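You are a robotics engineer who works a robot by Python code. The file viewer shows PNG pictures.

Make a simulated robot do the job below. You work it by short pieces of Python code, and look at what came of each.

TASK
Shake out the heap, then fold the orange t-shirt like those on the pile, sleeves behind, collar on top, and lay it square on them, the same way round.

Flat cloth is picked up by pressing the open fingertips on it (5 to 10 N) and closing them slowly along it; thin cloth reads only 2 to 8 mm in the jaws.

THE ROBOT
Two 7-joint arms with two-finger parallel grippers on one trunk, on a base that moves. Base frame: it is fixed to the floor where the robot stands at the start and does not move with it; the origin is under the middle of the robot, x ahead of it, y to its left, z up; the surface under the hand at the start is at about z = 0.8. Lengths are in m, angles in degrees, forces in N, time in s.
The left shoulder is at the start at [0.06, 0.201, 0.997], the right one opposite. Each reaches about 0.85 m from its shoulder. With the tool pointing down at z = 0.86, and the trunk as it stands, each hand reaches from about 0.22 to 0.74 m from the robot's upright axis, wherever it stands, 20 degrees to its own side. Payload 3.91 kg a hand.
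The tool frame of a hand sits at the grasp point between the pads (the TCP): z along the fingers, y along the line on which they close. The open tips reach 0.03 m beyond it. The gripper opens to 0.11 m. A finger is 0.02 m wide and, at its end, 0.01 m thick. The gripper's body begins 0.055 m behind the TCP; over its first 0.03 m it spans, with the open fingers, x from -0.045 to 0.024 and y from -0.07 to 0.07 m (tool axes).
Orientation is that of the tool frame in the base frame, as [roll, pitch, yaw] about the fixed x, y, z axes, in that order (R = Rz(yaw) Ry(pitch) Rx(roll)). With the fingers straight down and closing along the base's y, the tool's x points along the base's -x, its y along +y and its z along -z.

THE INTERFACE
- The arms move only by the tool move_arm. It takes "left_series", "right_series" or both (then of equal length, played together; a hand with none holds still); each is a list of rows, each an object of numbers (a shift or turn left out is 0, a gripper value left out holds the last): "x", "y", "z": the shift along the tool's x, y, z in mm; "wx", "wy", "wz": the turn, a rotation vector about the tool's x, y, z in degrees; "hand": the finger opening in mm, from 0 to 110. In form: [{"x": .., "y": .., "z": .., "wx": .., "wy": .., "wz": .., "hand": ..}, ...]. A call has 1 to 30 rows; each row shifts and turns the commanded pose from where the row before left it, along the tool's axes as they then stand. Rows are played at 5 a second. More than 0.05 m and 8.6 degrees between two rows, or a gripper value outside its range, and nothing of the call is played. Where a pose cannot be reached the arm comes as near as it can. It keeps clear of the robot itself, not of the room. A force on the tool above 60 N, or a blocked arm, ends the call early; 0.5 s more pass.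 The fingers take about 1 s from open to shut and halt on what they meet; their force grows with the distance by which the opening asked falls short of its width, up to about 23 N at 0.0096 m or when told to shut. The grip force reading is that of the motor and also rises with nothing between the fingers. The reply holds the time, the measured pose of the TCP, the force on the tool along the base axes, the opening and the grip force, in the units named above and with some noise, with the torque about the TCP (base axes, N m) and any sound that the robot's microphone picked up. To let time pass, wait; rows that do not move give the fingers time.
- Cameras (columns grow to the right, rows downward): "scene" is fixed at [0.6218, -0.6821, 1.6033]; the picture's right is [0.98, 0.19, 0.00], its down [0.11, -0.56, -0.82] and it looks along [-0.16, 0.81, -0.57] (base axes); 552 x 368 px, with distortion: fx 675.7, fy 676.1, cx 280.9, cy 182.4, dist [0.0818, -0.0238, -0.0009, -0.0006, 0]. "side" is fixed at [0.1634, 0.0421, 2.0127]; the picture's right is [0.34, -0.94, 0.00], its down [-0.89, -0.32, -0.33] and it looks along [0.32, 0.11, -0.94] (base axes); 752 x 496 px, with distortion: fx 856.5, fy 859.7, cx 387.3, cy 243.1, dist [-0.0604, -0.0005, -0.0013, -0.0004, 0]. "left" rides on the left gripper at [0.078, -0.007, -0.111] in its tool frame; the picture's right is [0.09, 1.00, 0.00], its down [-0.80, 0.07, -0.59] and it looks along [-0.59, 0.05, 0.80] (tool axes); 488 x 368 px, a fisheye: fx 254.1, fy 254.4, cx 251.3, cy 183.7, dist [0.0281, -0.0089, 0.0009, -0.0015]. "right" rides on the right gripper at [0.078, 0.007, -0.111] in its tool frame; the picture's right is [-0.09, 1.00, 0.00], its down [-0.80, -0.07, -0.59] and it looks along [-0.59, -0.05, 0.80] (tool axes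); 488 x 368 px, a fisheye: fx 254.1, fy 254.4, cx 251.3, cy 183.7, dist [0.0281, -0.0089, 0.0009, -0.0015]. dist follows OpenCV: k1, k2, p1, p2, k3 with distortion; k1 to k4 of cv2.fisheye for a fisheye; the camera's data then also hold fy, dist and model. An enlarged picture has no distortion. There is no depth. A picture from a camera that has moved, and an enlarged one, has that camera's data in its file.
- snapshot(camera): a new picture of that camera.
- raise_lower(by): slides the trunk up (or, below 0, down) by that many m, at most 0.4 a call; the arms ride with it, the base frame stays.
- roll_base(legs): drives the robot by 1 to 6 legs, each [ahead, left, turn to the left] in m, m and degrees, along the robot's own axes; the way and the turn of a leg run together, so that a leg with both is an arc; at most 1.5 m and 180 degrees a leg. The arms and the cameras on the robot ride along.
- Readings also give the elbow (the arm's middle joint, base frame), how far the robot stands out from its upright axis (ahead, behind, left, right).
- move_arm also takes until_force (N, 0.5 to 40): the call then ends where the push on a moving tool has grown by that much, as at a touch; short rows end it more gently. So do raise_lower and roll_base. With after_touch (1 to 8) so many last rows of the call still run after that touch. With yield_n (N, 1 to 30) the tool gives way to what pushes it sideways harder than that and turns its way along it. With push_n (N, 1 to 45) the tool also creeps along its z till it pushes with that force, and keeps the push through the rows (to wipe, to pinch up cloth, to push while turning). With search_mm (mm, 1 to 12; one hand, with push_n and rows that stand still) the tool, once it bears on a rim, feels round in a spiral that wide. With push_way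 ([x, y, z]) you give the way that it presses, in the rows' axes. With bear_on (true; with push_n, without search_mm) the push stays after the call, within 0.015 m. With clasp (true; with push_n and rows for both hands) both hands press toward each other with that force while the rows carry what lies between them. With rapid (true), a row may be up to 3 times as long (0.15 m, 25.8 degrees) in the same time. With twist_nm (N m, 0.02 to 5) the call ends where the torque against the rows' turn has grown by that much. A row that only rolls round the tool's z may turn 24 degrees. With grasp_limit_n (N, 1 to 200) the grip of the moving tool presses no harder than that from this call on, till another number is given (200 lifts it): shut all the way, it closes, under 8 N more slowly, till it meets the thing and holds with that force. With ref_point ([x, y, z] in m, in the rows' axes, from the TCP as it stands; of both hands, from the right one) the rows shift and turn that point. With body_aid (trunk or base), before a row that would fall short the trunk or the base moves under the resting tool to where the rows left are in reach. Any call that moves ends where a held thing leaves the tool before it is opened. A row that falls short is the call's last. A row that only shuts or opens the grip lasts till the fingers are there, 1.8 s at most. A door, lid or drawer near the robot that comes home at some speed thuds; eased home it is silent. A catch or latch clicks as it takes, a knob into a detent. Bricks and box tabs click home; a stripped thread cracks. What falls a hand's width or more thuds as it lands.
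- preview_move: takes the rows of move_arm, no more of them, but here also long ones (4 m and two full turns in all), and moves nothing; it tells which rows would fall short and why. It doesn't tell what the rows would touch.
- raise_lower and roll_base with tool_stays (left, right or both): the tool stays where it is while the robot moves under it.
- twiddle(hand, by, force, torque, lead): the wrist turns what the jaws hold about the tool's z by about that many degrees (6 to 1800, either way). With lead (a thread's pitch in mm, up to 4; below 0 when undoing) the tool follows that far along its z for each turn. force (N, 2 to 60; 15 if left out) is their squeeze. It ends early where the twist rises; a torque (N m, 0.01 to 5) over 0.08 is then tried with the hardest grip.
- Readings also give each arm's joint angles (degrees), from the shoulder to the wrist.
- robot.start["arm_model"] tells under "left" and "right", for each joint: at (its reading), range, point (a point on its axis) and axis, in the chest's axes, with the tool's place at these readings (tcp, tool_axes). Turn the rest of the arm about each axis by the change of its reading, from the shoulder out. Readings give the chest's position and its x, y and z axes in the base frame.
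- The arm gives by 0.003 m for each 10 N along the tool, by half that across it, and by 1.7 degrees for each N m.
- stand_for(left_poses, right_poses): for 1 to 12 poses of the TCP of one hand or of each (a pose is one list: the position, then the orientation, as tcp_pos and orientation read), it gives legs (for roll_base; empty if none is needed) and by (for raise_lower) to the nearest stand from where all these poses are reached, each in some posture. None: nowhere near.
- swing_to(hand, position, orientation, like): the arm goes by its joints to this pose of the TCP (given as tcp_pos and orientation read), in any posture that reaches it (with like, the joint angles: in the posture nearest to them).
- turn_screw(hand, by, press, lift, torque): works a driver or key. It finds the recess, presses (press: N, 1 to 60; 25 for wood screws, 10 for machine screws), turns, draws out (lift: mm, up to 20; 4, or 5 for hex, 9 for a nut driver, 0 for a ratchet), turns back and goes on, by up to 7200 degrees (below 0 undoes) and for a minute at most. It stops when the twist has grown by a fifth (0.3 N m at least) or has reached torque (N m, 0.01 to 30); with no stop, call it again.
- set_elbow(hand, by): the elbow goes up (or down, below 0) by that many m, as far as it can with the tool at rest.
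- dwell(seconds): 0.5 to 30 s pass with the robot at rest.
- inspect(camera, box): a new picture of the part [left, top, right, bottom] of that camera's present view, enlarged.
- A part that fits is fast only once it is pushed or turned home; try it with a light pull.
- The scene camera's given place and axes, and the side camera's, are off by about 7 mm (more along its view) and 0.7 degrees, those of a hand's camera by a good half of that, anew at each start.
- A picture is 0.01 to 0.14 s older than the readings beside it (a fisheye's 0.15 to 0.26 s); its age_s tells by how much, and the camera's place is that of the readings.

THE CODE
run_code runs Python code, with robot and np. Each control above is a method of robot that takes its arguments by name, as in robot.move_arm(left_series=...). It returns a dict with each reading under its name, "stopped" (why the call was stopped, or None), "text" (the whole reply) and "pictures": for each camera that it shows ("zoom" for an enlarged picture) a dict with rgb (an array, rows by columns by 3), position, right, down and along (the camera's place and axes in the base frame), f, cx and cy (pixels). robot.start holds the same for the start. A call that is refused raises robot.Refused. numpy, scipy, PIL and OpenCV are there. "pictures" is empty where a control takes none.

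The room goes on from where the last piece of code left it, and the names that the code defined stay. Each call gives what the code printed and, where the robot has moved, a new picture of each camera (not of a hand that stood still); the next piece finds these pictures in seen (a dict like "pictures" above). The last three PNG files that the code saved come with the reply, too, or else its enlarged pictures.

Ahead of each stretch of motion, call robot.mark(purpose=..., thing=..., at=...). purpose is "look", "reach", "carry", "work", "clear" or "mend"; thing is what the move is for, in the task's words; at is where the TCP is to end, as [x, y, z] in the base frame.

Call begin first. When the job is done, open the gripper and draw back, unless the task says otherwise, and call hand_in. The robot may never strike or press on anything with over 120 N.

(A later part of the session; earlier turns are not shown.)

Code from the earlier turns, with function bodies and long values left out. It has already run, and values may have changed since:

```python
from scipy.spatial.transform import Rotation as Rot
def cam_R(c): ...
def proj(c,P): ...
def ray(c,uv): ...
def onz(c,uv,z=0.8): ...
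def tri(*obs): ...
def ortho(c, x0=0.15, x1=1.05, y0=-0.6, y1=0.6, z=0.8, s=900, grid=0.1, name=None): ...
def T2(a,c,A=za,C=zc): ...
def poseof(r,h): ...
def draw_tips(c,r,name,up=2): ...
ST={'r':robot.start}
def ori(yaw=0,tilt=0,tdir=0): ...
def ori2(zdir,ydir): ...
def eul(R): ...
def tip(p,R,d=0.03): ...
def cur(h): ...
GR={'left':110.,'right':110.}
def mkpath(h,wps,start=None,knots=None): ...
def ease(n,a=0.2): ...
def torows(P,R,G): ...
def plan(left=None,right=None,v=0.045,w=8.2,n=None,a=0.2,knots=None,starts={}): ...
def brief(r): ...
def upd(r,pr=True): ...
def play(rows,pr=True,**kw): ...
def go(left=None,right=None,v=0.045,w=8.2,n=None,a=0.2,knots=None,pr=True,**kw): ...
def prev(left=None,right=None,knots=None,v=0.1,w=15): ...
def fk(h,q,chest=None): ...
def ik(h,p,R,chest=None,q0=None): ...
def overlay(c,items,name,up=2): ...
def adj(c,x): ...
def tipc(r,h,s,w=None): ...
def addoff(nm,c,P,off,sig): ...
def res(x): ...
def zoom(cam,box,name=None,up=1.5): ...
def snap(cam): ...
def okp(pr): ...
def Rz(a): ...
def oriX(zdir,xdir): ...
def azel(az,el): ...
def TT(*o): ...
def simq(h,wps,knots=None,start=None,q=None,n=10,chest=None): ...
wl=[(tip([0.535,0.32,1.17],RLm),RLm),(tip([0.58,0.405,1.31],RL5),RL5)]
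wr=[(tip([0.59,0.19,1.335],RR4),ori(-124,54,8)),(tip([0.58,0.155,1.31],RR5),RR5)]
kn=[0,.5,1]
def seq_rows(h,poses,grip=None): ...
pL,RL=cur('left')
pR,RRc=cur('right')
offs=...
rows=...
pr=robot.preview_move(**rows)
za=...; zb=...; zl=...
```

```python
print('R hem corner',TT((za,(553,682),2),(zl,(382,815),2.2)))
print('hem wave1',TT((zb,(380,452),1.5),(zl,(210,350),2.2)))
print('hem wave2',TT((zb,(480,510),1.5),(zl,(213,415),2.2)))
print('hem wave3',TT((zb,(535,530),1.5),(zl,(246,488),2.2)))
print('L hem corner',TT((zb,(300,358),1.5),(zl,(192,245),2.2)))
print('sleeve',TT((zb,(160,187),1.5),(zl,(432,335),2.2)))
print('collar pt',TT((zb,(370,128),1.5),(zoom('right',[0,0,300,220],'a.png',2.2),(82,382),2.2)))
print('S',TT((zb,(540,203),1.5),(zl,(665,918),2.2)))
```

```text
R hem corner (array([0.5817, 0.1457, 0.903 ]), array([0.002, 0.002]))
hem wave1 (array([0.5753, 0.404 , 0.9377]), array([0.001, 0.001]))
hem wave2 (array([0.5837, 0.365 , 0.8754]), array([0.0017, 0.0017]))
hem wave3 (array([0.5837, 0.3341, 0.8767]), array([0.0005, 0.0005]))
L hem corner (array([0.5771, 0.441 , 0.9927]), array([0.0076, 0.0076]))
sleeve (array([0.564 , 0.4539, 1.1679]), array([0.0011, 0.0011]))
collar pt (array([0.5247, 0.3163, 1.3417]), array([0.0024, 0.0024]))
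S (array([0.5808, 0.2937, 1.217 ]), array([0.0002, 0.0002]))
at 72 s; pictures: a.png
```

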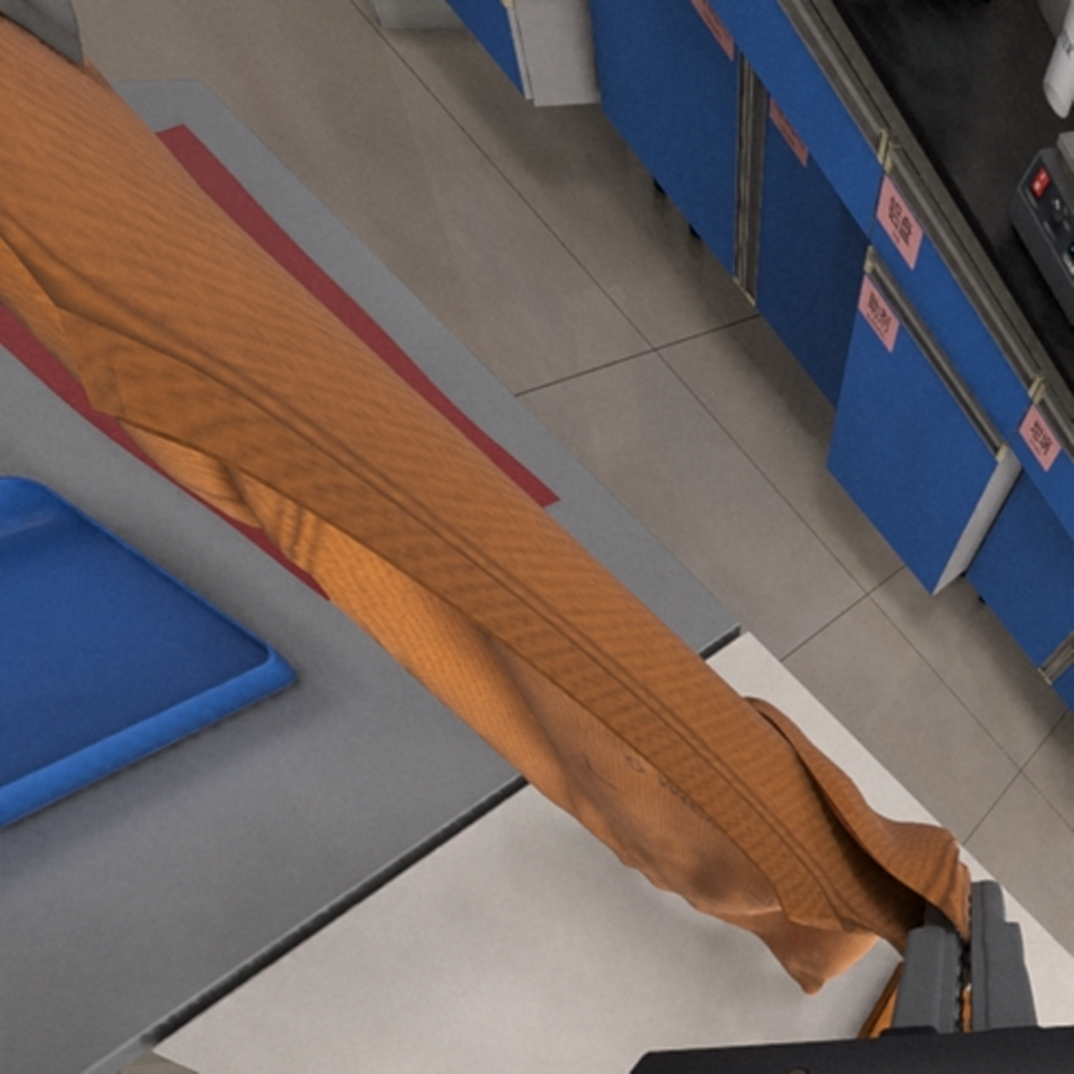

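```python
yl,yr=0.39,0.15
def LR(x,z,tl,yawL=-95,yawR=-128,tdl=-8,tdr=8):
    A=ori(yawL,tl,tdl); B=ori(yawR,tl,tdr)
    return (tip([x,yl,z],A),A),(tip([x,yr,z],B),B)
W1=[LR(0.80,1.275,68)]
W2=[LR(0.745,1.215,64),LR(0.56,1.02,46,-100,-126),LR(0.42,0.875,28,-100,-122,-15,8),LR(0.35,0.82,20,-100,-120,-25,8)]
wl=[a for a,b in W1+W2]; wr=[b for a,b in W1+W2]
simq('left',wl,n=8); simq('right',wr,n=8)
pr=prev(left=wl,right=wr,v=0.05)
```

```text
left [0.7196 0.3972 1.3181] [ 127.  -48.   90.   54.   58.   45. -112.] 51.0
left [0.772  0.3939 1.2901] [ 127.  -54.   90.   60.   73.   31. -124.] 70.1
left [0.709  0.3937 1.2183] [ 127.  -53.   90.   66.   75.   41. -131.] 17.0
left [0.6367 0.3934 1.1428] [ 119.  -50.   90.   84.   72.   43. -141.] 0.0
left [0.5641 0.393  1.0675] [ 109.  -48.   88.  102.   72.   39. -151.] 0.0
left [0.4927 0.3931 0.9909] [ 105.  -47.   89.  117.   73.   36. -157.] 0.0
left [0.4209 0.3935 0.915 ] [ 106.  -46.   93.  129.   76.   35. -164.] 0.0
left [0.3407 0.3943 0.8482] [ 116.  -36.  109.  140.   75.   23. -170.] 0.0
right [0.7197 0.1496 1.3185] [-27.  54. -16.   4. -11.  69. 139.] 4.4
right [0.772  0.1462 1.2901] [-23.  59. -15.   4. -11.  56. 139.] 1.2
right [0.7088 0.1463 1.2181] [-35.  37. -24.  57. -17.  32. 149.] 0.0
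right [0.6365 0.1465 1.1425] [-45.  29. -31.  81. -23.  25. 157.] 0.0
right [0.5639 0.1469 1.0672] [-55.  25. -40. 100. -28.  21. 165.] 0.0
right [0.4924 0.1473 0.9906] [-62.  25. -44. 114. -31.  18. 170.] 0.0
right [0.4203 0.1479 0.9148] [-65.  28. -45. 126. -27.  14. 170.] 0.0
right [0.3398 0.1486 0.8482] [-65.  34. -40. 136. -22.   9. 170.] 0.0
left hand would fall short: row 2, 3, 4, 5, 6, 7, 8, 9, 10, 11 (row 2: joint 1 at its end (1 is at the shoulder); short by 0.039 m and 2.0 degrees; another posture of the arm reaches the last pose; with body_aid the robot looks for a place from which the rows are in reach)
right hand would fall short: row 4, 5, 6, 7 (row 4: joint 4 at its end (1 is at the shoulder); short by 0.021 m and 1.0 degrees; another posture of the arm reaches the last pose; with body_aid the robot looks for a place from which the rows are in reach)
at 72 s; pictures: scene, side
```

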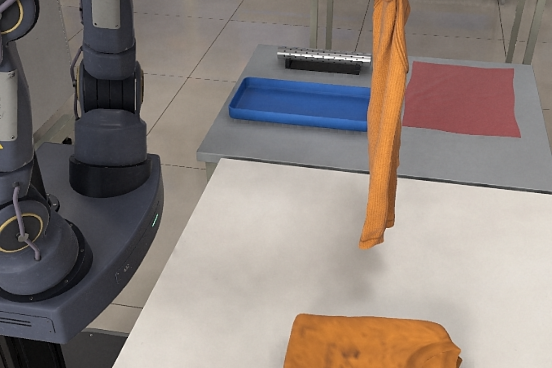

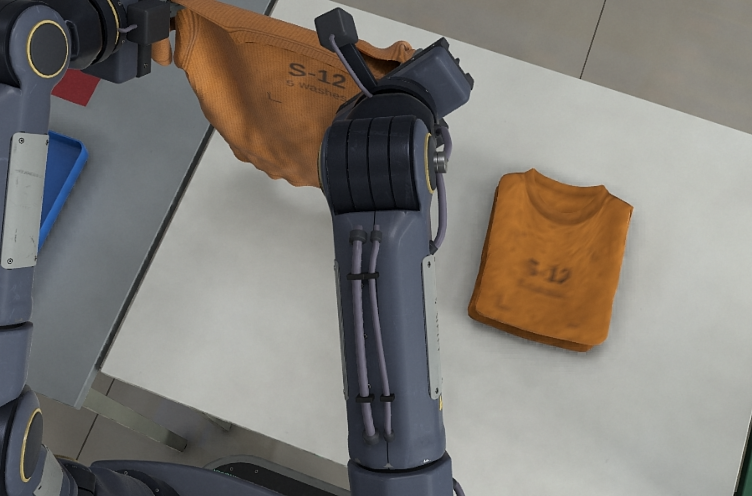

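```python
print(ST['r']['left_elbow'],ST['r']['right_elbow'])
def layrows(xf,tl,tdl,xe,te,yawLe=-85,yawRe=-118,zf=1.27):
    out=[LR(0.58+(xf-0.58)*t,1.31+(zf-1.31)*t,50+(tl-50)*min(1,t*1.15),-90,-128,-10+(tdl+10)*min(1,t*1.15),8) for t in (0.1,0.27,0.5,0.75,1.0)]
    ts=np.r_[0,np.cumsum([0.8]+[1]*11+[0.9,0.8,0.6,0.45,0.3,0.15])]; ts=ts[1:]/ts[-1]
    for t in ts:
        x=xf+(xe-xf)*t; z=zf+(0.82-zf)*min(1,t*1.03)
        out.append(LR(x,z,tl+(te-tl)*t,-90+(yawLe+90)*t,-128+(yawRe+128)*t,tdl+(-10-tdl)*min(1,t*1.5),8))
    return {'left_series':seq_rows('left',[a for a,b in out]),'right_series':seq_rows('right',[b for a,b in out])},out
for xf,tl,tdl in [(0.76,78,10),(0.76,80,20),(0.74,76,15),(0.72,74,12)]:
    rows,out=layrows(xf,tl,tdl,0.325,16)
    print(xf,tl,tdl,len(out),max(np.hypot(np.hypot(x['x'],x['y']),x['z']) for h in rows for x in rows[h]),max(np.linalg.norm([x['wx'],x['wy'],x['wz']]) for h in rows for x in rows[h]))
    print(robot.preview_move(**rows)['text'])
```

```text
[0.123, 0.381, 1.325] [0.143, 0.02, 1.324]
0.76 78 10 23 46.32323244185107 10.406498838564511
every row is in reach
0.76 80 20 23 46.91157035050423 13.253869793882645
every row is in reach
0.74 76 15 23 41.64973156908259 11.018700307426737
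every row is in reach
0.72 74 12 23 38.832609287368804 9.824972736283417
every row is in reach
at 72 s; pictures: scene, side
```

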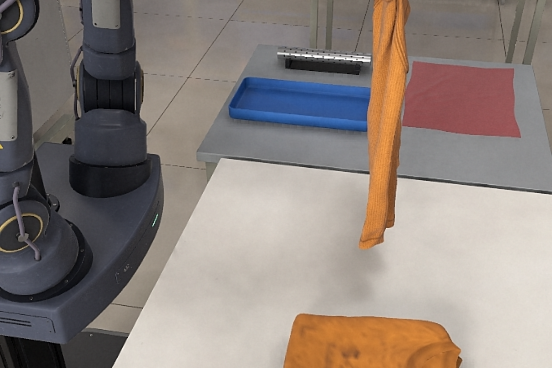

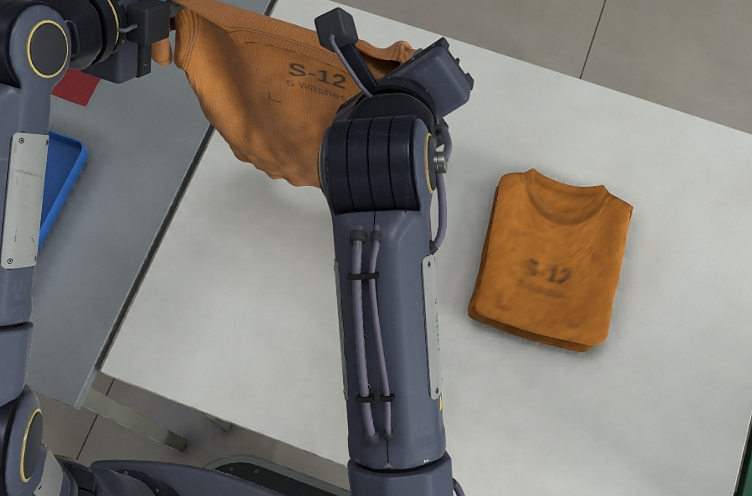

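```python
def layrows(xf,tl,tdl,xe,te,yawLe=-85,yawRe=-118,zf=1.27):
    out=[LR(0.58+(xf-0.58)*t,1.31+(zf-1.31)*t,50+(tl-50)*u,-90,-128,-10+(tdl+10)*u,8) for t,u in zip((0.1,0.27,0.48,0.69,0.88,1.0),(.17,.35,.53,.71,.88,1))]
    ts=np.r_[0,np.cumsum([0.8]+[1]*11+[0.9,0.8,0.6,0.45,0.3,0.15])]; ts=ts[1:]/ts[-1]
    for t in ts:
        x=xf+(xe-xf)*t; z=zf+(0.82-zf)*min(1,t*1.04)
        out.append(LR(x,z,tl+(te-tl)*t,-90+(yawLe+90)*t,-128+(yawRe+128)*t,tdl+(-10-tdl)*min(1,t*1.5),8))
    return {'left_series':seq_rows('left',[a for a,b in out]),'right_series':seq_rows('right',[b for a,b in out])},out
rows,out=layrows(0.765,77,9,0.33,18)
print(max(np.hypot(np.hypot(x['x'],x['y']),x['z']) for h in rows for x in rows[h]),max(np.linalg.norm([x['wx'],x['wy'],x['wz']]) for h in rows for x in rows[h]))
pr=robot.preview_move(**rows); print(pr['text'])
if okp(pr):
    robot.mark(purpose='carry',thing='orange t-shirt: lay it out face down on the table',at=[float(x) for x in out[-1][0][0]])
    r=play(rows)
    za=zoom('scene',[130,120,520,340],'a.png',2)
    sd=zoom('side',[60,20,560,440]); ortho(sd,0.2,0.9,-0.05,0.62,s=1400,grid=0.05,name='b.png')
```

```text
40.82649044993084 6.144490063272243
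left hand would fall short: row 6 (row 6: joint 1 at its end (1 is at the shoulder); short by 0.006 m and 1.0 degrees; another posture of the arm reaches the last pose; with body_aid the robot looks for a place from which the rows are in reach)
at 72 s; pictures: scene, side
```

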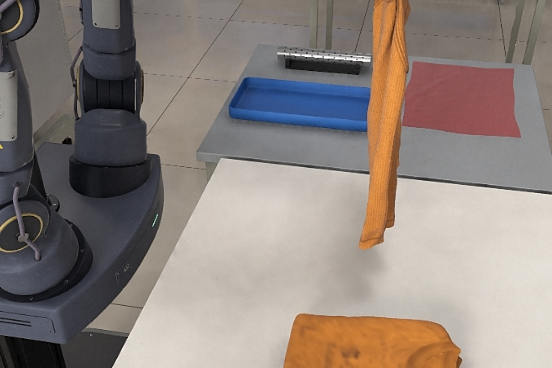

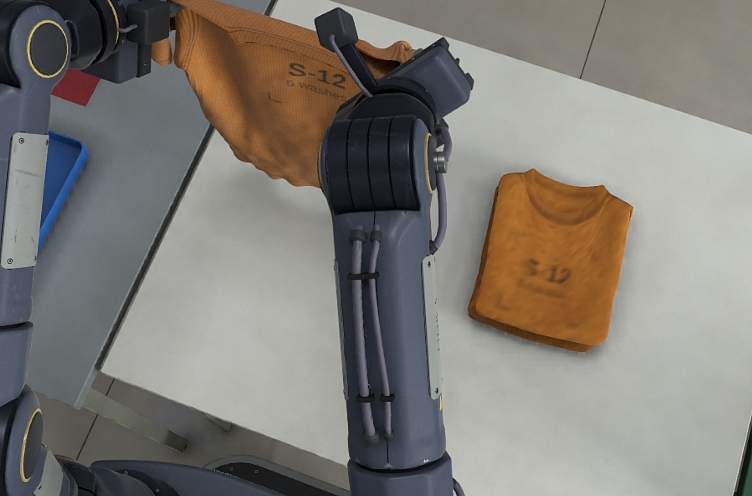

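```python
rows,out=layrows(0.76,79,15,0.33,18)
print(max(np.hypot(np.hypot(x['x'],x['y']),x['z']) for h in rows for x in rows[h]),max(np.linalg.norm([x['wx'],x['wy'],x['wz']]) for h in rows for x in rows[h]))
pr=robot.preview_move(**rows); print(pr['text'])
if okp(pr):
    robot.mark(purpose='carry',thing='orange t-shirt: lay it out face down on the table',at=[float(x) for x in out[-1][0][0]])
    r=play(rows)
    za=zoom('scene',[130,120,520,340],'a.png',2)
    sd=zoom('side',[60,20,560,440]); ortho(sd,0.2,0.9,-0.05,0.62,s=1400,grid=0.05,name='b.png')
```

```text
40.68134370940811 7.247172981073767
every row is in reach
t=77.5 stop=None
 left p=[0.3194, 0.3916, 0.8479] o=[162.1, 4.7, 94.2] F=[0.2, -3.0, -0.6] w=0.0025 gf=23.2 q=[116.4, -26.5, 120.8, 144.2, 33.1, 6.4, -110.3]
 right p=[0.32, 0.1475, 0.8478] o=[165.4, -10.6, 63.3] F=[0.5, 2.4, 0.2] w=0.0025 gf=22.7 q=[-71.0, 34.0, -45.0, 138.6, -2.8, 9.4, 150.3]
["left joints allow a turn about the tool's z of: [140.0, -280.0]", "right joints allow a turn about the tool's z of: [90.0, -360.0]"]
at 78 s; pictures: scene, right, left, side, a.png, b.png
```

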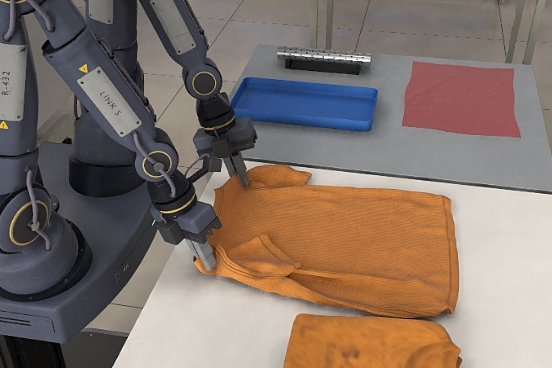

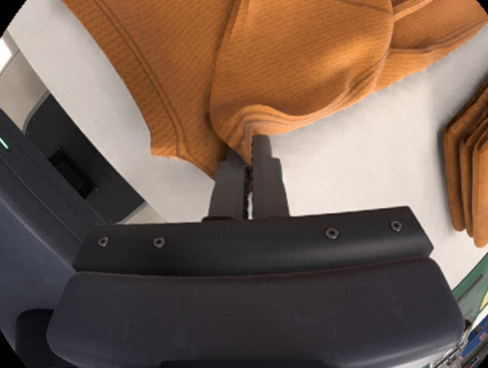

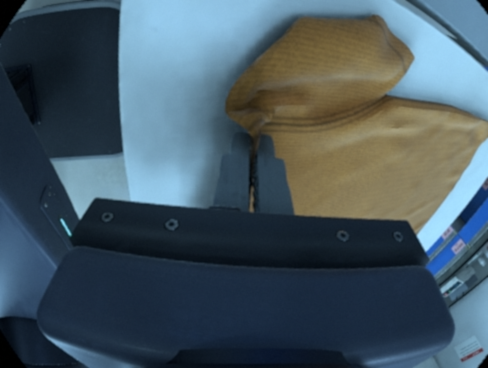

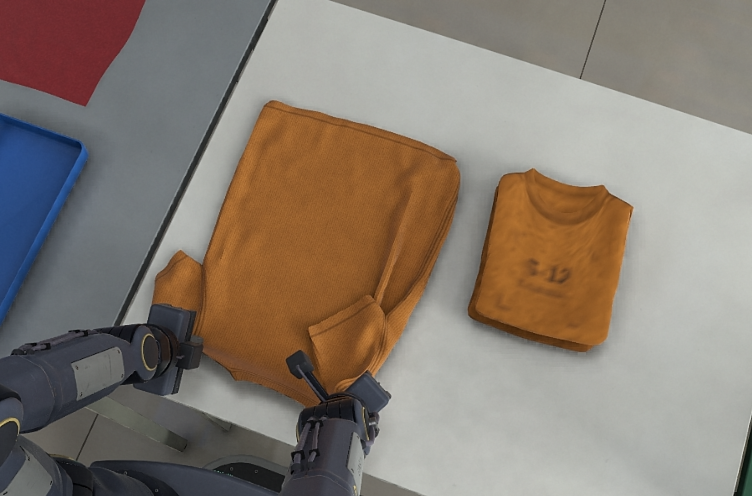

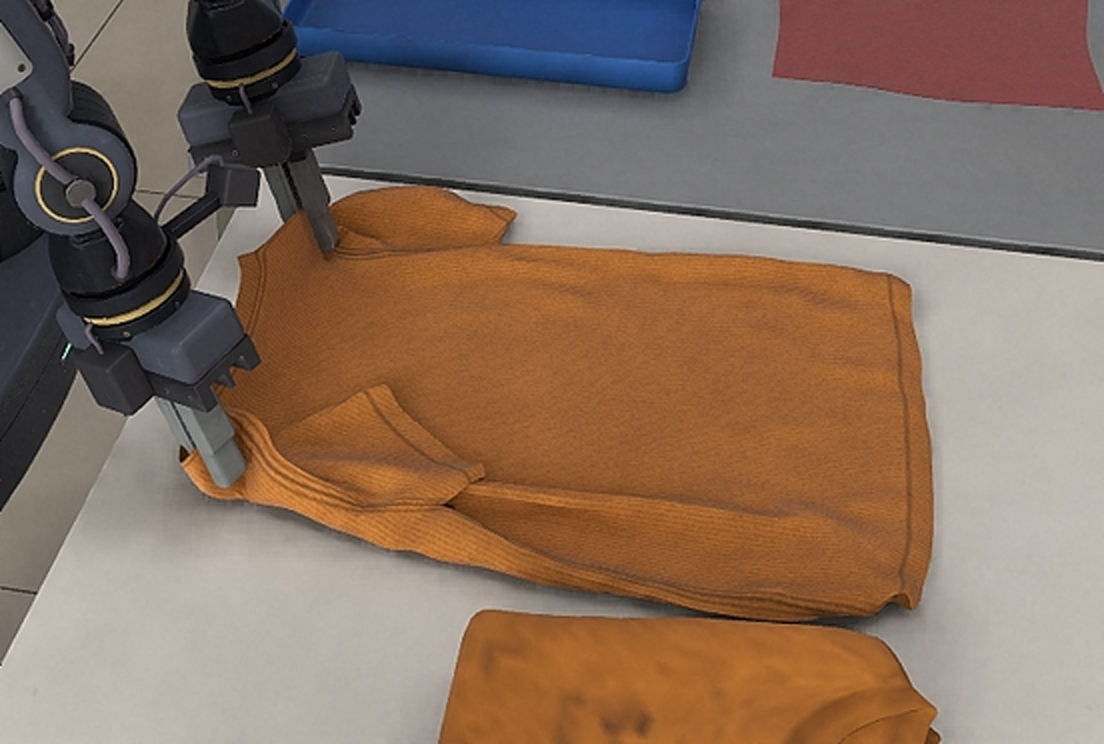

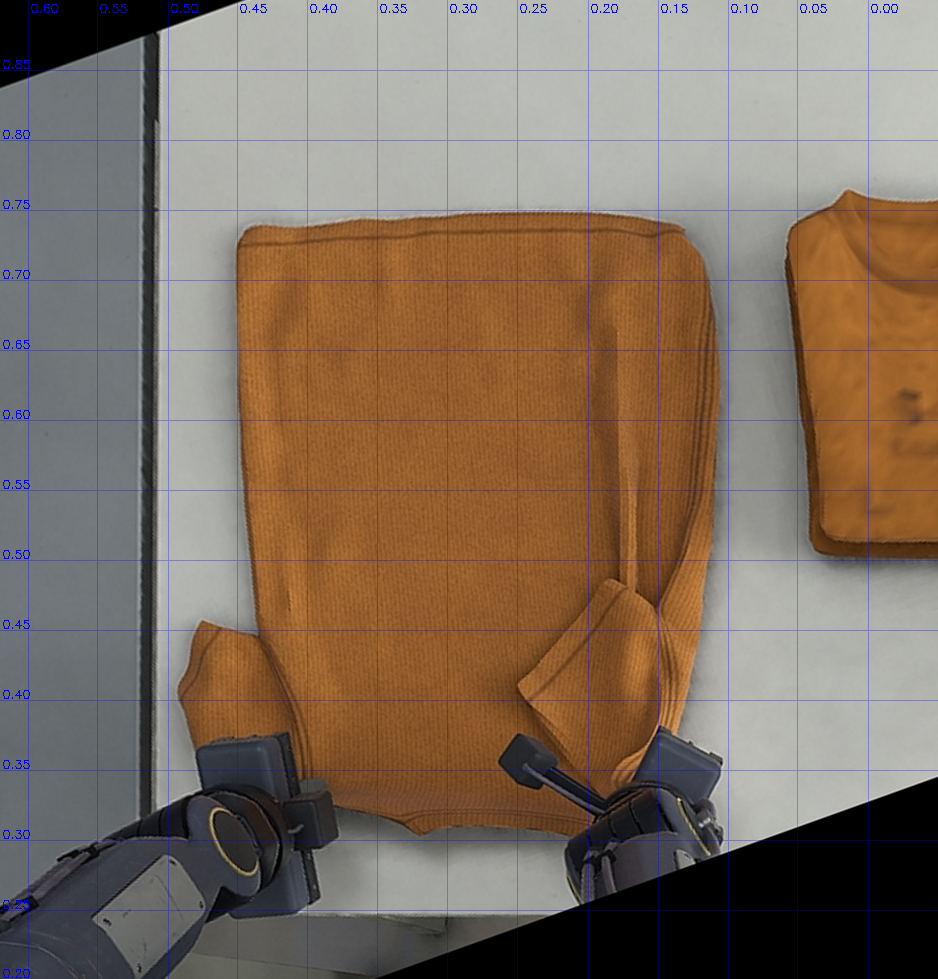

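```python
zs=zoom('scene',[395,265,485,325],'a.png',2)
zd=zoom('side',[385,130,490,215],'b.png')
zl=zoom('left',[200,0,440,200],'c.png',2)
```

```text
at 78 s; pictures: a.png, b.png, c.png
```

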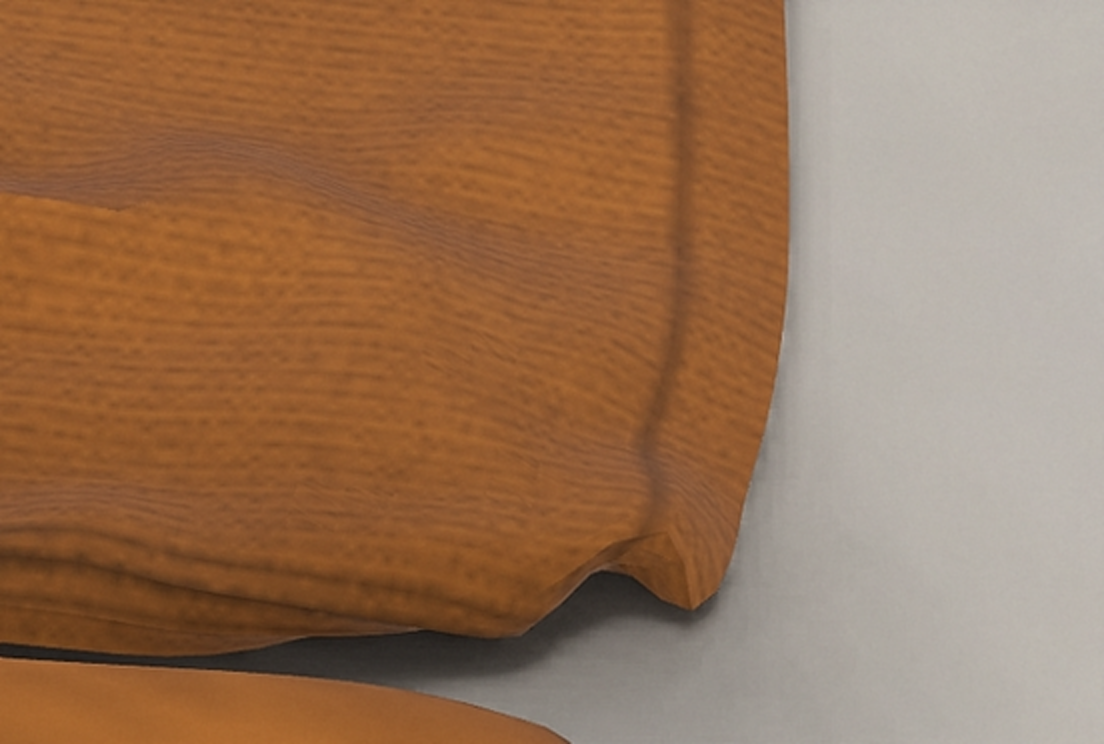

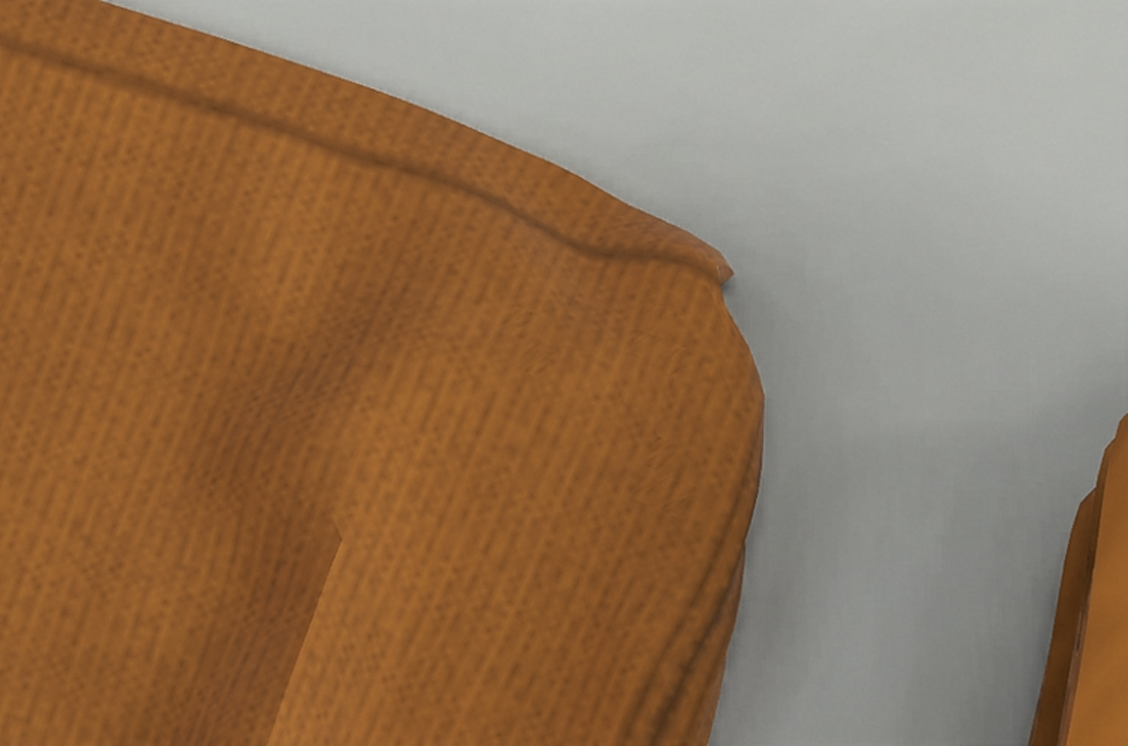

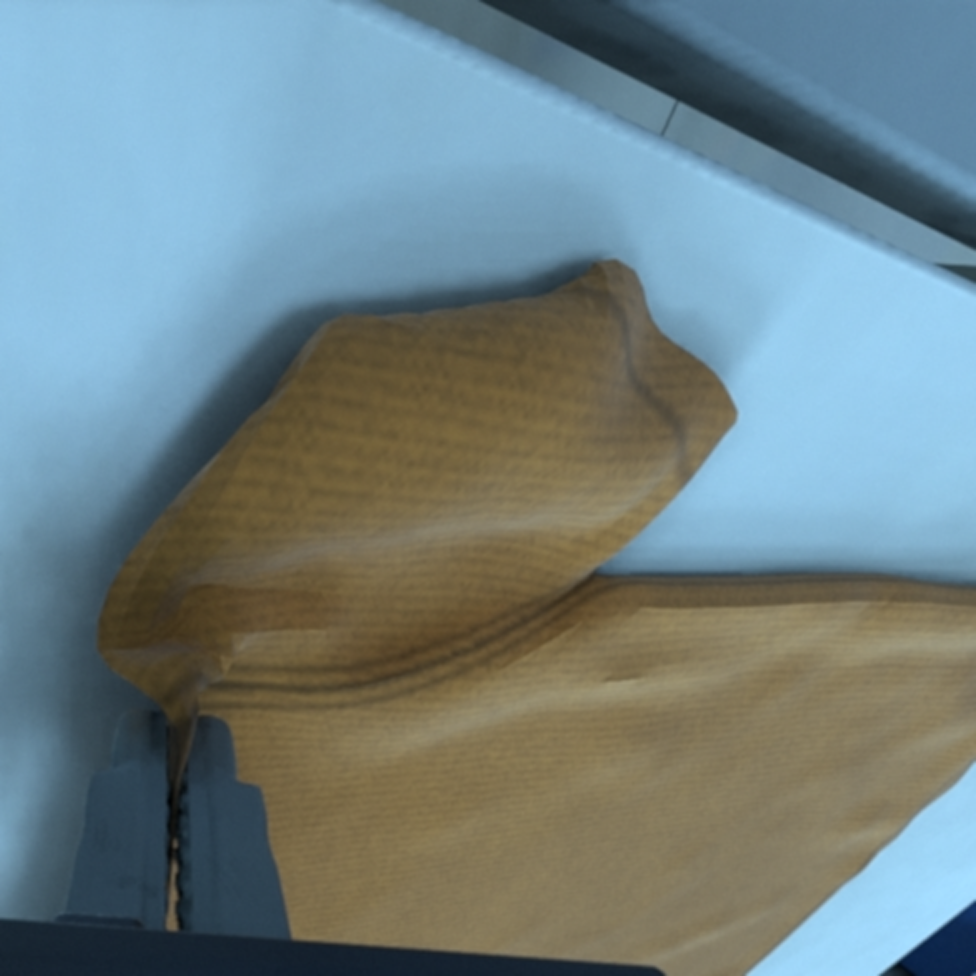

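```python
print('edge pt',TT((zs,(520,635),2),(zd,(762,395),1.5)),'tip',TT((zs,(693,608),2),(zd,(733,272),1.5)))
Rh=ori(-8,28,-8)
hp=np.array([0.695,0.119,0.803])
pre=tip(hp+[-0.01,0,0.07],Rh)
for q0 in ([-25,60,10,50,-30,50,30],[-10,65,30,50,-40,50,30],[-35,60,-5,50,-20,50,40]):
    q,e=ik('left',pre,Rh,q0=q0); print(q.round(),round(e,2),fk('left',q)[2][[3,5]].round(3).tolist())
print(fk('right',ST['r']['right_joint angles'])[2][[3,5]].round(3).tolist(), ST['r']['left_elbow'], ST['r']['chest position'])
qn,_=ik('left',pre,Rh,q0=[-25,60,10,50,-30,50,30])
pL,RL=cur('left')
up=pL+[0.06,0.02,0.17]; RLu=ori(-70,15,-10)
qu=simq('left',[(pL+[-0.005,0,0.05],RL,30),(up,RLu,40)],n=3)
for t in np.linspace(0,1,9):
    P,_,pts=fk('left',qu+(qn-qu)*t); print(P.round(3),pts[3].round(3),pts[5].round(3))
```

```text
edge pt (array([0.7117, 0.1173, 0.8059]), array([0., 0.])) tip (array([0.734 , 0.1297, 0.8027]), array([0.0001, 0.0001]))
[-30.  70.   2.  46. -36.  52.  37.] 0.0 [[0.336, 0.317, 1.159], [0.576, 0.134, 1.081]]
[-24.  71.  17.  46. -52.  56.  42.] 0.0 [[0.351, 0.341, 1.145], [0.576, 0.134, 1.081]]
[-33.  71.  -8.  46. -25.  50.  33.] 0.0 [[0.325, 0.301, 1.164], [0.576, 0.134, 1.081]]
[[0.121, 0.096, 1.322], [0.256, 0.137, 1.044]] [0.127, 0.405, 1.328] [0.0011, 0.2265, 0.997]
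left [0.315  0.3918 0.9096] [  83.  -31.   86.  140.   28.   27. -104.] 0.0
left [0.3347 0.3983 0.9661] [ 78. -36.  74. 130.  26.  45. -97.] 0.0
left [0.3794 0.4116 1.0179] [ 87. -36.  76. 116.  25.  57. -91.] 0.0
[0.379 0.412 1.018] [0.047 0.333 1.322] [0.327 0.421 1.216]
[0.412 0.416 1.097] [0.018 0.416 1.333] [0.324 0.452 1.279]
[0.447 0.433 1.146] [0.029 0.496 1.327] [0.34  0.495 1.31 ]
[0.495 0.445 1.156] [0.075 0.557 1.309] [0.386 0.526 1.309]
[0.556 0.434 1.13 ] [0.146 0.582 1.285] [0.453 0.524 1.283]
[0.615 0.389 1.079] [0.225 0.565 1.258] [0.524 0.477 1.24 ]
[0.658 0.315 1.014] [0.293 0.508 1.229] [0.578 0.387 1.189]
[0.677 0.223 0.951] [0.333 0.42  1.196] [0.598 0.267 1.135]
[0.671 0.121 0.899] [0.336 0.317 1.159] [0.576 0.134 1.081]
at 78 s; pictures: none, as the robot has not moved
```

```python
robot.mark(purpose='clear',thing='left shoulder of the orange t-shirt',at=[float(x) for x in up])
rows=plan(left=[(pL+[-0.005,0,0.05],RL,30),(up,RLu,42)],v=0.04)
for x in rows['left_series'][:3]: x['hand']=30
rows['left_series']=[dict(hand=30)]+rows['left_series']
r=play(rows)
robot.mark(purpose='reach',thing='right hem corner of the orange t-shirt',at=[float(x) for x in tip(hp,Rh)])
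try:
    r=upd(robot.swing_to(hand='left',position=[float(x) for x in pre],orientation=[float(x) for x in eul(Rh)],like=[float(x) for x in qn]))
except robot.Refused as e: print('refused',e)
sd=zoom('side',[60,20,560,440]); ortho(sd,0.2,0.9,-0.05,0.62,s=1400,grid=0.05,name='b.png')
zl=zoom('left',[120,0,380,210],'c.png',2)
```

```text
t=80.3 stop=None
 left p=[0.3826, 0.4124, 1.0186] o=[167.3, 7.2, 109.0] F=[0.0, -0.5, -0.1] w=0.0425 gf=0.1 q=[87.1, -36.4, 76.3, 115.1, 24.4, 57.8, -91.1]
 right p=[0.321, 0.1475, 0.8478] o=[165.4, -10.5, 63.3] F=[0.2, -0.6, -0.4] w=0.0025 gf=23.4 q=[-71.0, 34.1, -45.0, 138.4, -2.9, 9.5, 150.4]
["left joints allow a turn about the tool's z of: [170.0, -100.0]"]
t=84.6 stop=None
 left p=[0.6709, 0.1207, 0.8996] o=[-179.9, 28.1, 171.9] F=[-0.2, -0.3, -0.5] w=0.0425 gf=0.0 q=[-30.6, 69.6, 0.2, 46.7, -34.9, 51.0, 36.9]
 right p=[0.3211, 0.1471, 0.8478] o=[165.4, -10.6, 63.3] F=[0.2, -0.3, -0.4] w=0.0025 gf=22.8 q=[-71.3, 34.0, -45.2, 138.5, -2.9, 9.5, 150.5]
at 85 s; pictures: scene, left, side, b.png, c.png
```

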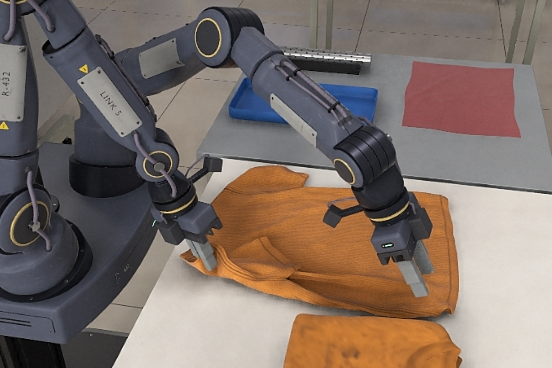

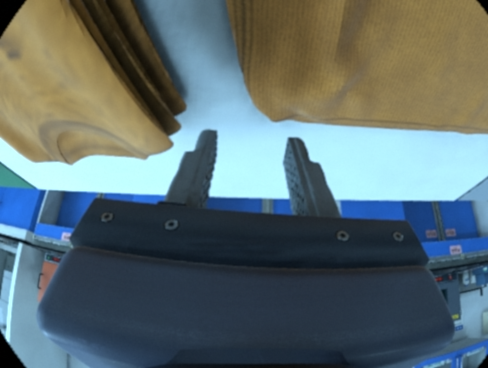

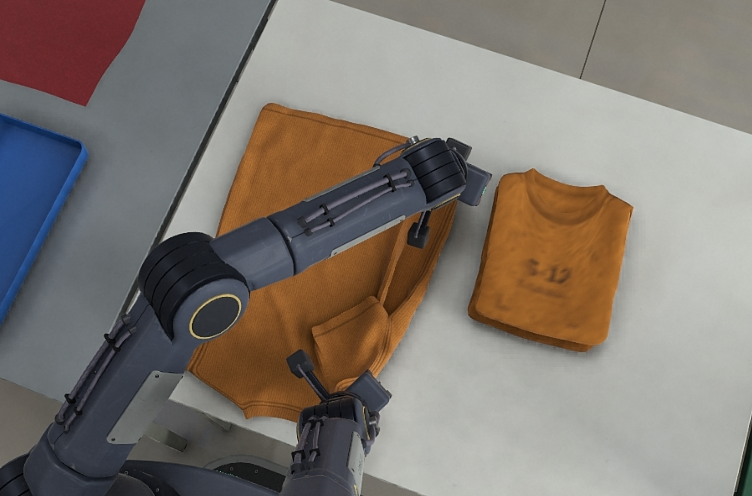

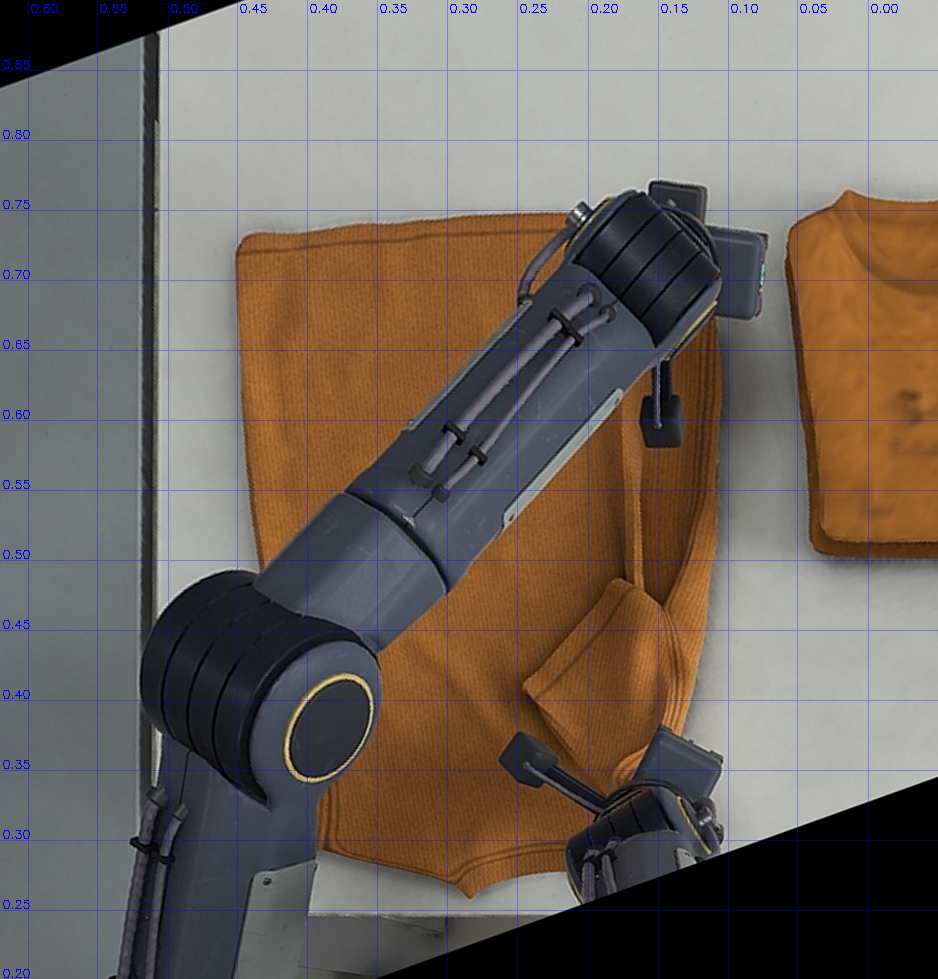

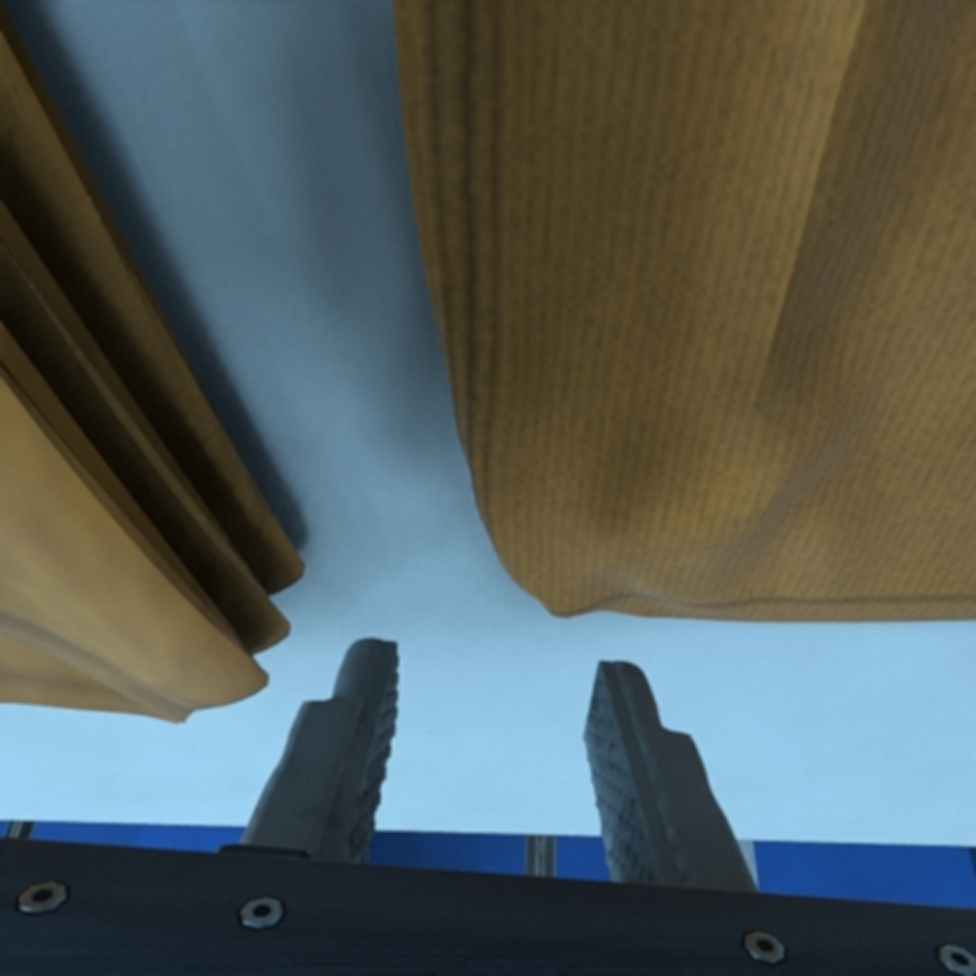

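```python
Rh=ori(-4,26,-4)
hp=np.array([0.702,0.122,0.812])
robot.mark(purpose='reach',thing='right hem corner of the orange t-shirt',at=[float(x) for x in tip(hp-[0,0,0.008],Rh)])
r=go(left=[(tip(hp,Rh),Rh,44)],v=0.022,pr=False)
def shift_rows(h,d,n,hand=None):
    p,R=cur(h); dd=R.T@np.array(d,float)*1000/n
    hs=[GR[h]]*n if hand is None else np.linspace(GR[h],hand,n+1)[1:]
    return [dict(x=float(dd[0]),y=float(dd[1]),z=float(dd[2]),hand=float(g)) for g in hs]
r=play({'left_series':shift_rows('left',[0,0,-0.016],8)},until_force=4)
p,R=cur('left'); print('tip',p+R[:,2]*0.03)
zl=zoom('left',[170,50,330,200],'c.png',2); zs=zoom('scene',[385,255,485,325],'a.png',2)
```

```text
t=87.0 stop=stopped in row 4 (left hand): the force on the tool changed by as much as was asked; the commanded pose now lies on the row's line, as far along as the tool got
 left p=[0.6888, 0.1232, 0.8361] o=[179.8, 25.7, 176.1] F=[-0.1, -0.8, 1.1] w=0.0423 gf=0.1 q=[-28.6, 79.4, -1.1, 37.4, -33.8, 52.4, 38.5]
 right p=[0.3212, 0.1471, 0.8478] o=[165.4, -10.6, 63.3] F=[0.3, -0.3, -0.3] w=0.0025 gf=22.5 q=[-71.3, 34.0, -45.2, 138.5, -2.9, 9.5, 150.5]
["left joints allow a turn about the tool's z of: [220.0, -150.0]", "stopped in row 4 (left hand): the force on the tool changed by as much as was asked; the commanded pose now lies on the row's line, as far along as the tool got"]
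tip [0.7018 0.1224 0.8091]
at 87 s; pictures: scene, left, side, c.png, a.png
```

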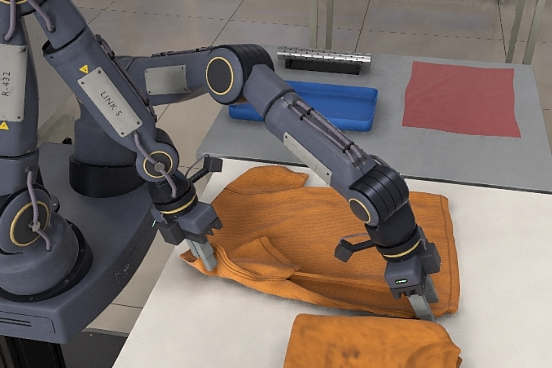

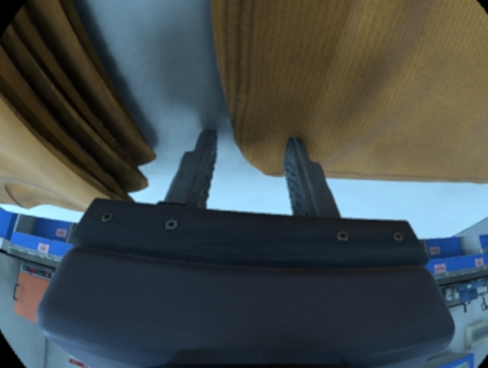

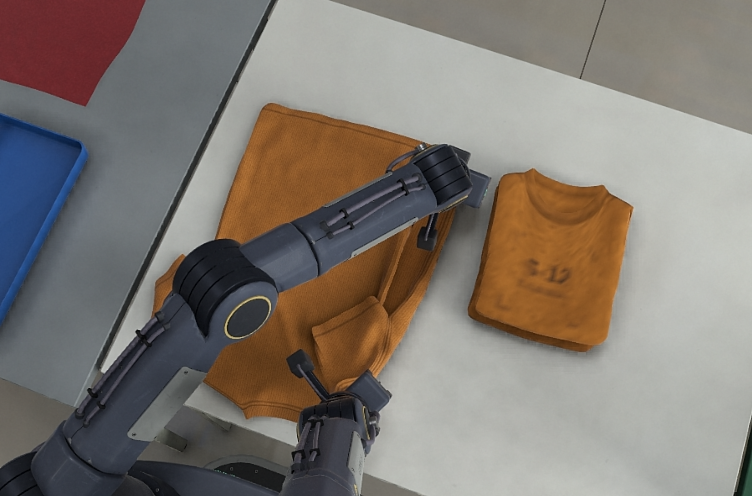

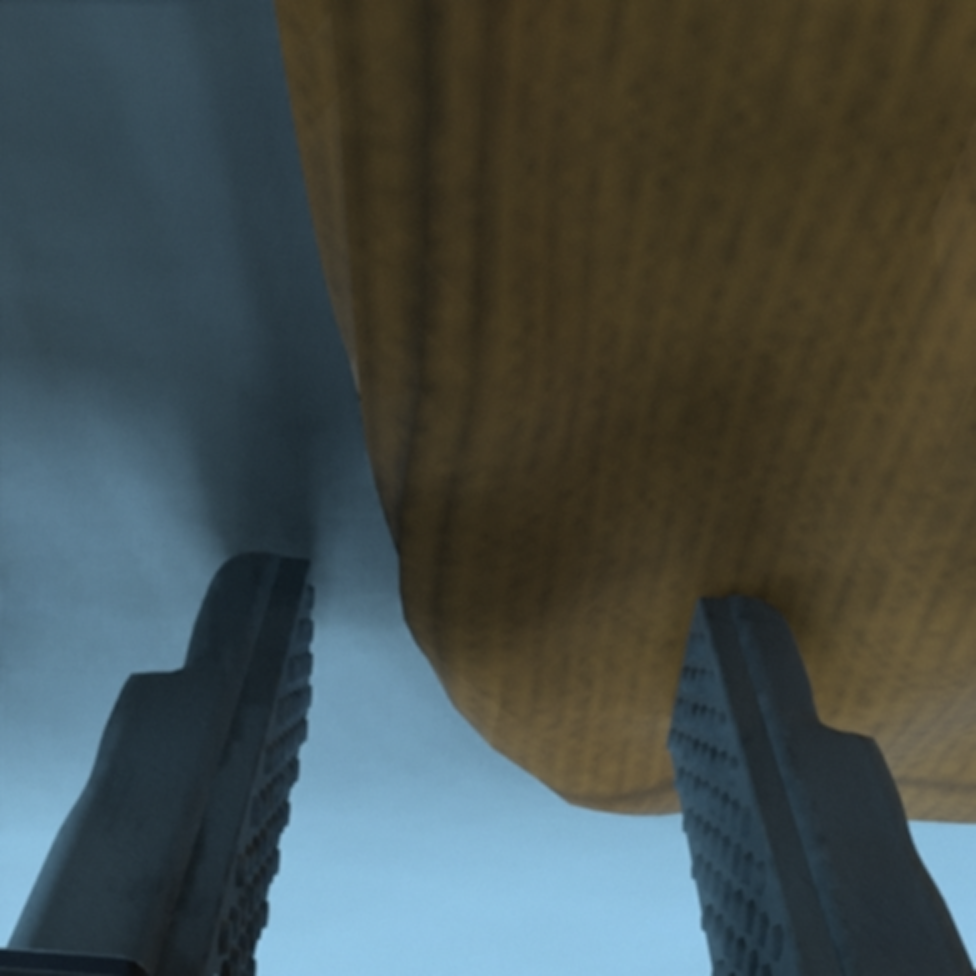

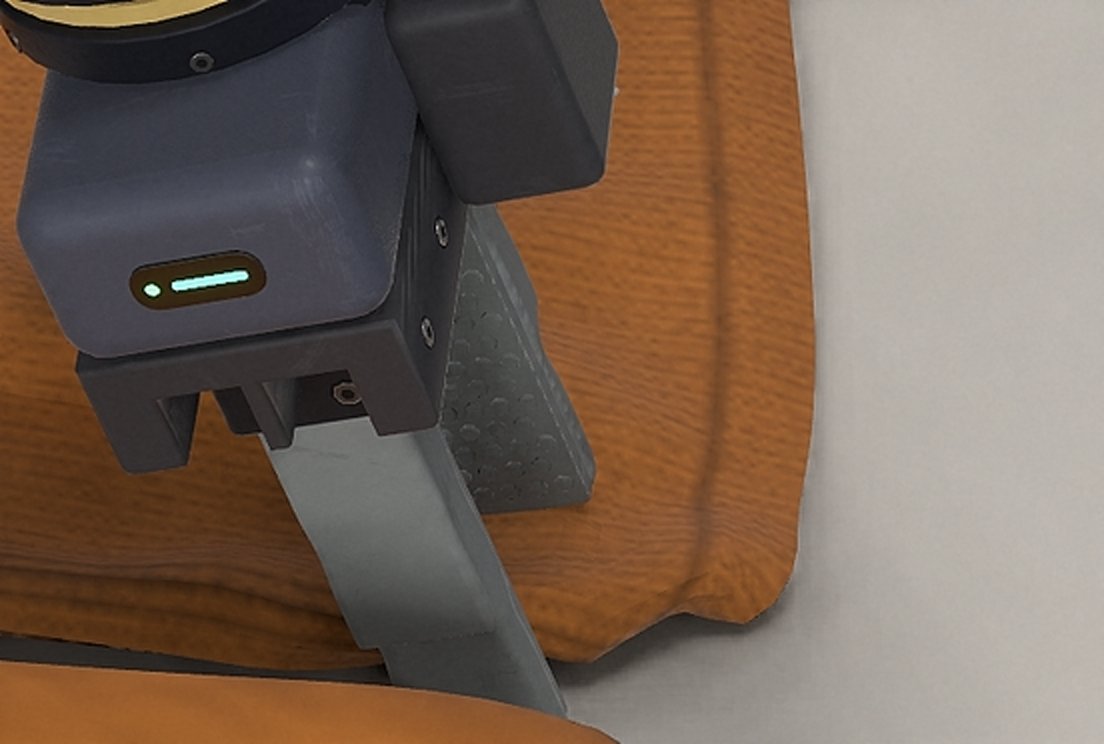

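```python
def pway(h): return [float(x) for x in cur(h)[1].T@np.array([0,0,-1.])]
robot.mark(purpose='reach',thing='right hem corner of the orange t-shirt',at=[float(x) for x in cur('left')[0]+[0,0.014,0]])
rows=shift_rows('left',[0.001,0.014,0],8,hand=0)+[dict(hand=0)]*2
r=play({'left_series':rows},push_n=5,push_way=pway('left'))
p,R=cur('left'); print('tip',p+R[:,2]*0.03)
zl=zoom('left',[170,50,330,200],'c.png',2); zs=zoom('scene',[385,255,485,325],'a.png',2)
```

```text
t=89.2 stop=None
 left p=[0.6899, 0.1363, 0.8355] o=[-179.8, 25.9, 176.2] F=[-0.5, -1.6, 4.4] w=0.0027 gf=23.1 q=[-27.5, 77.6, -1.2, 40.6, -33.8, 50.3, 38.2]
 right p=[0.321, 0.147, 0.8478] o=[165.4, -10.6, 63.3] F=[0.4, -0.5, -0.4] w=0.0025 gf=23.0 q=[-71.2, 34.0, -45.2, 138.5, -2.9, 9.5, 150.4]
["left joints allow a turn about the tool's z of: [220.0, -150.0]"]
tip [0.703  0.1353 0.8085]
at 89 s; pictures: scene, left, side, c.png, a.png
```

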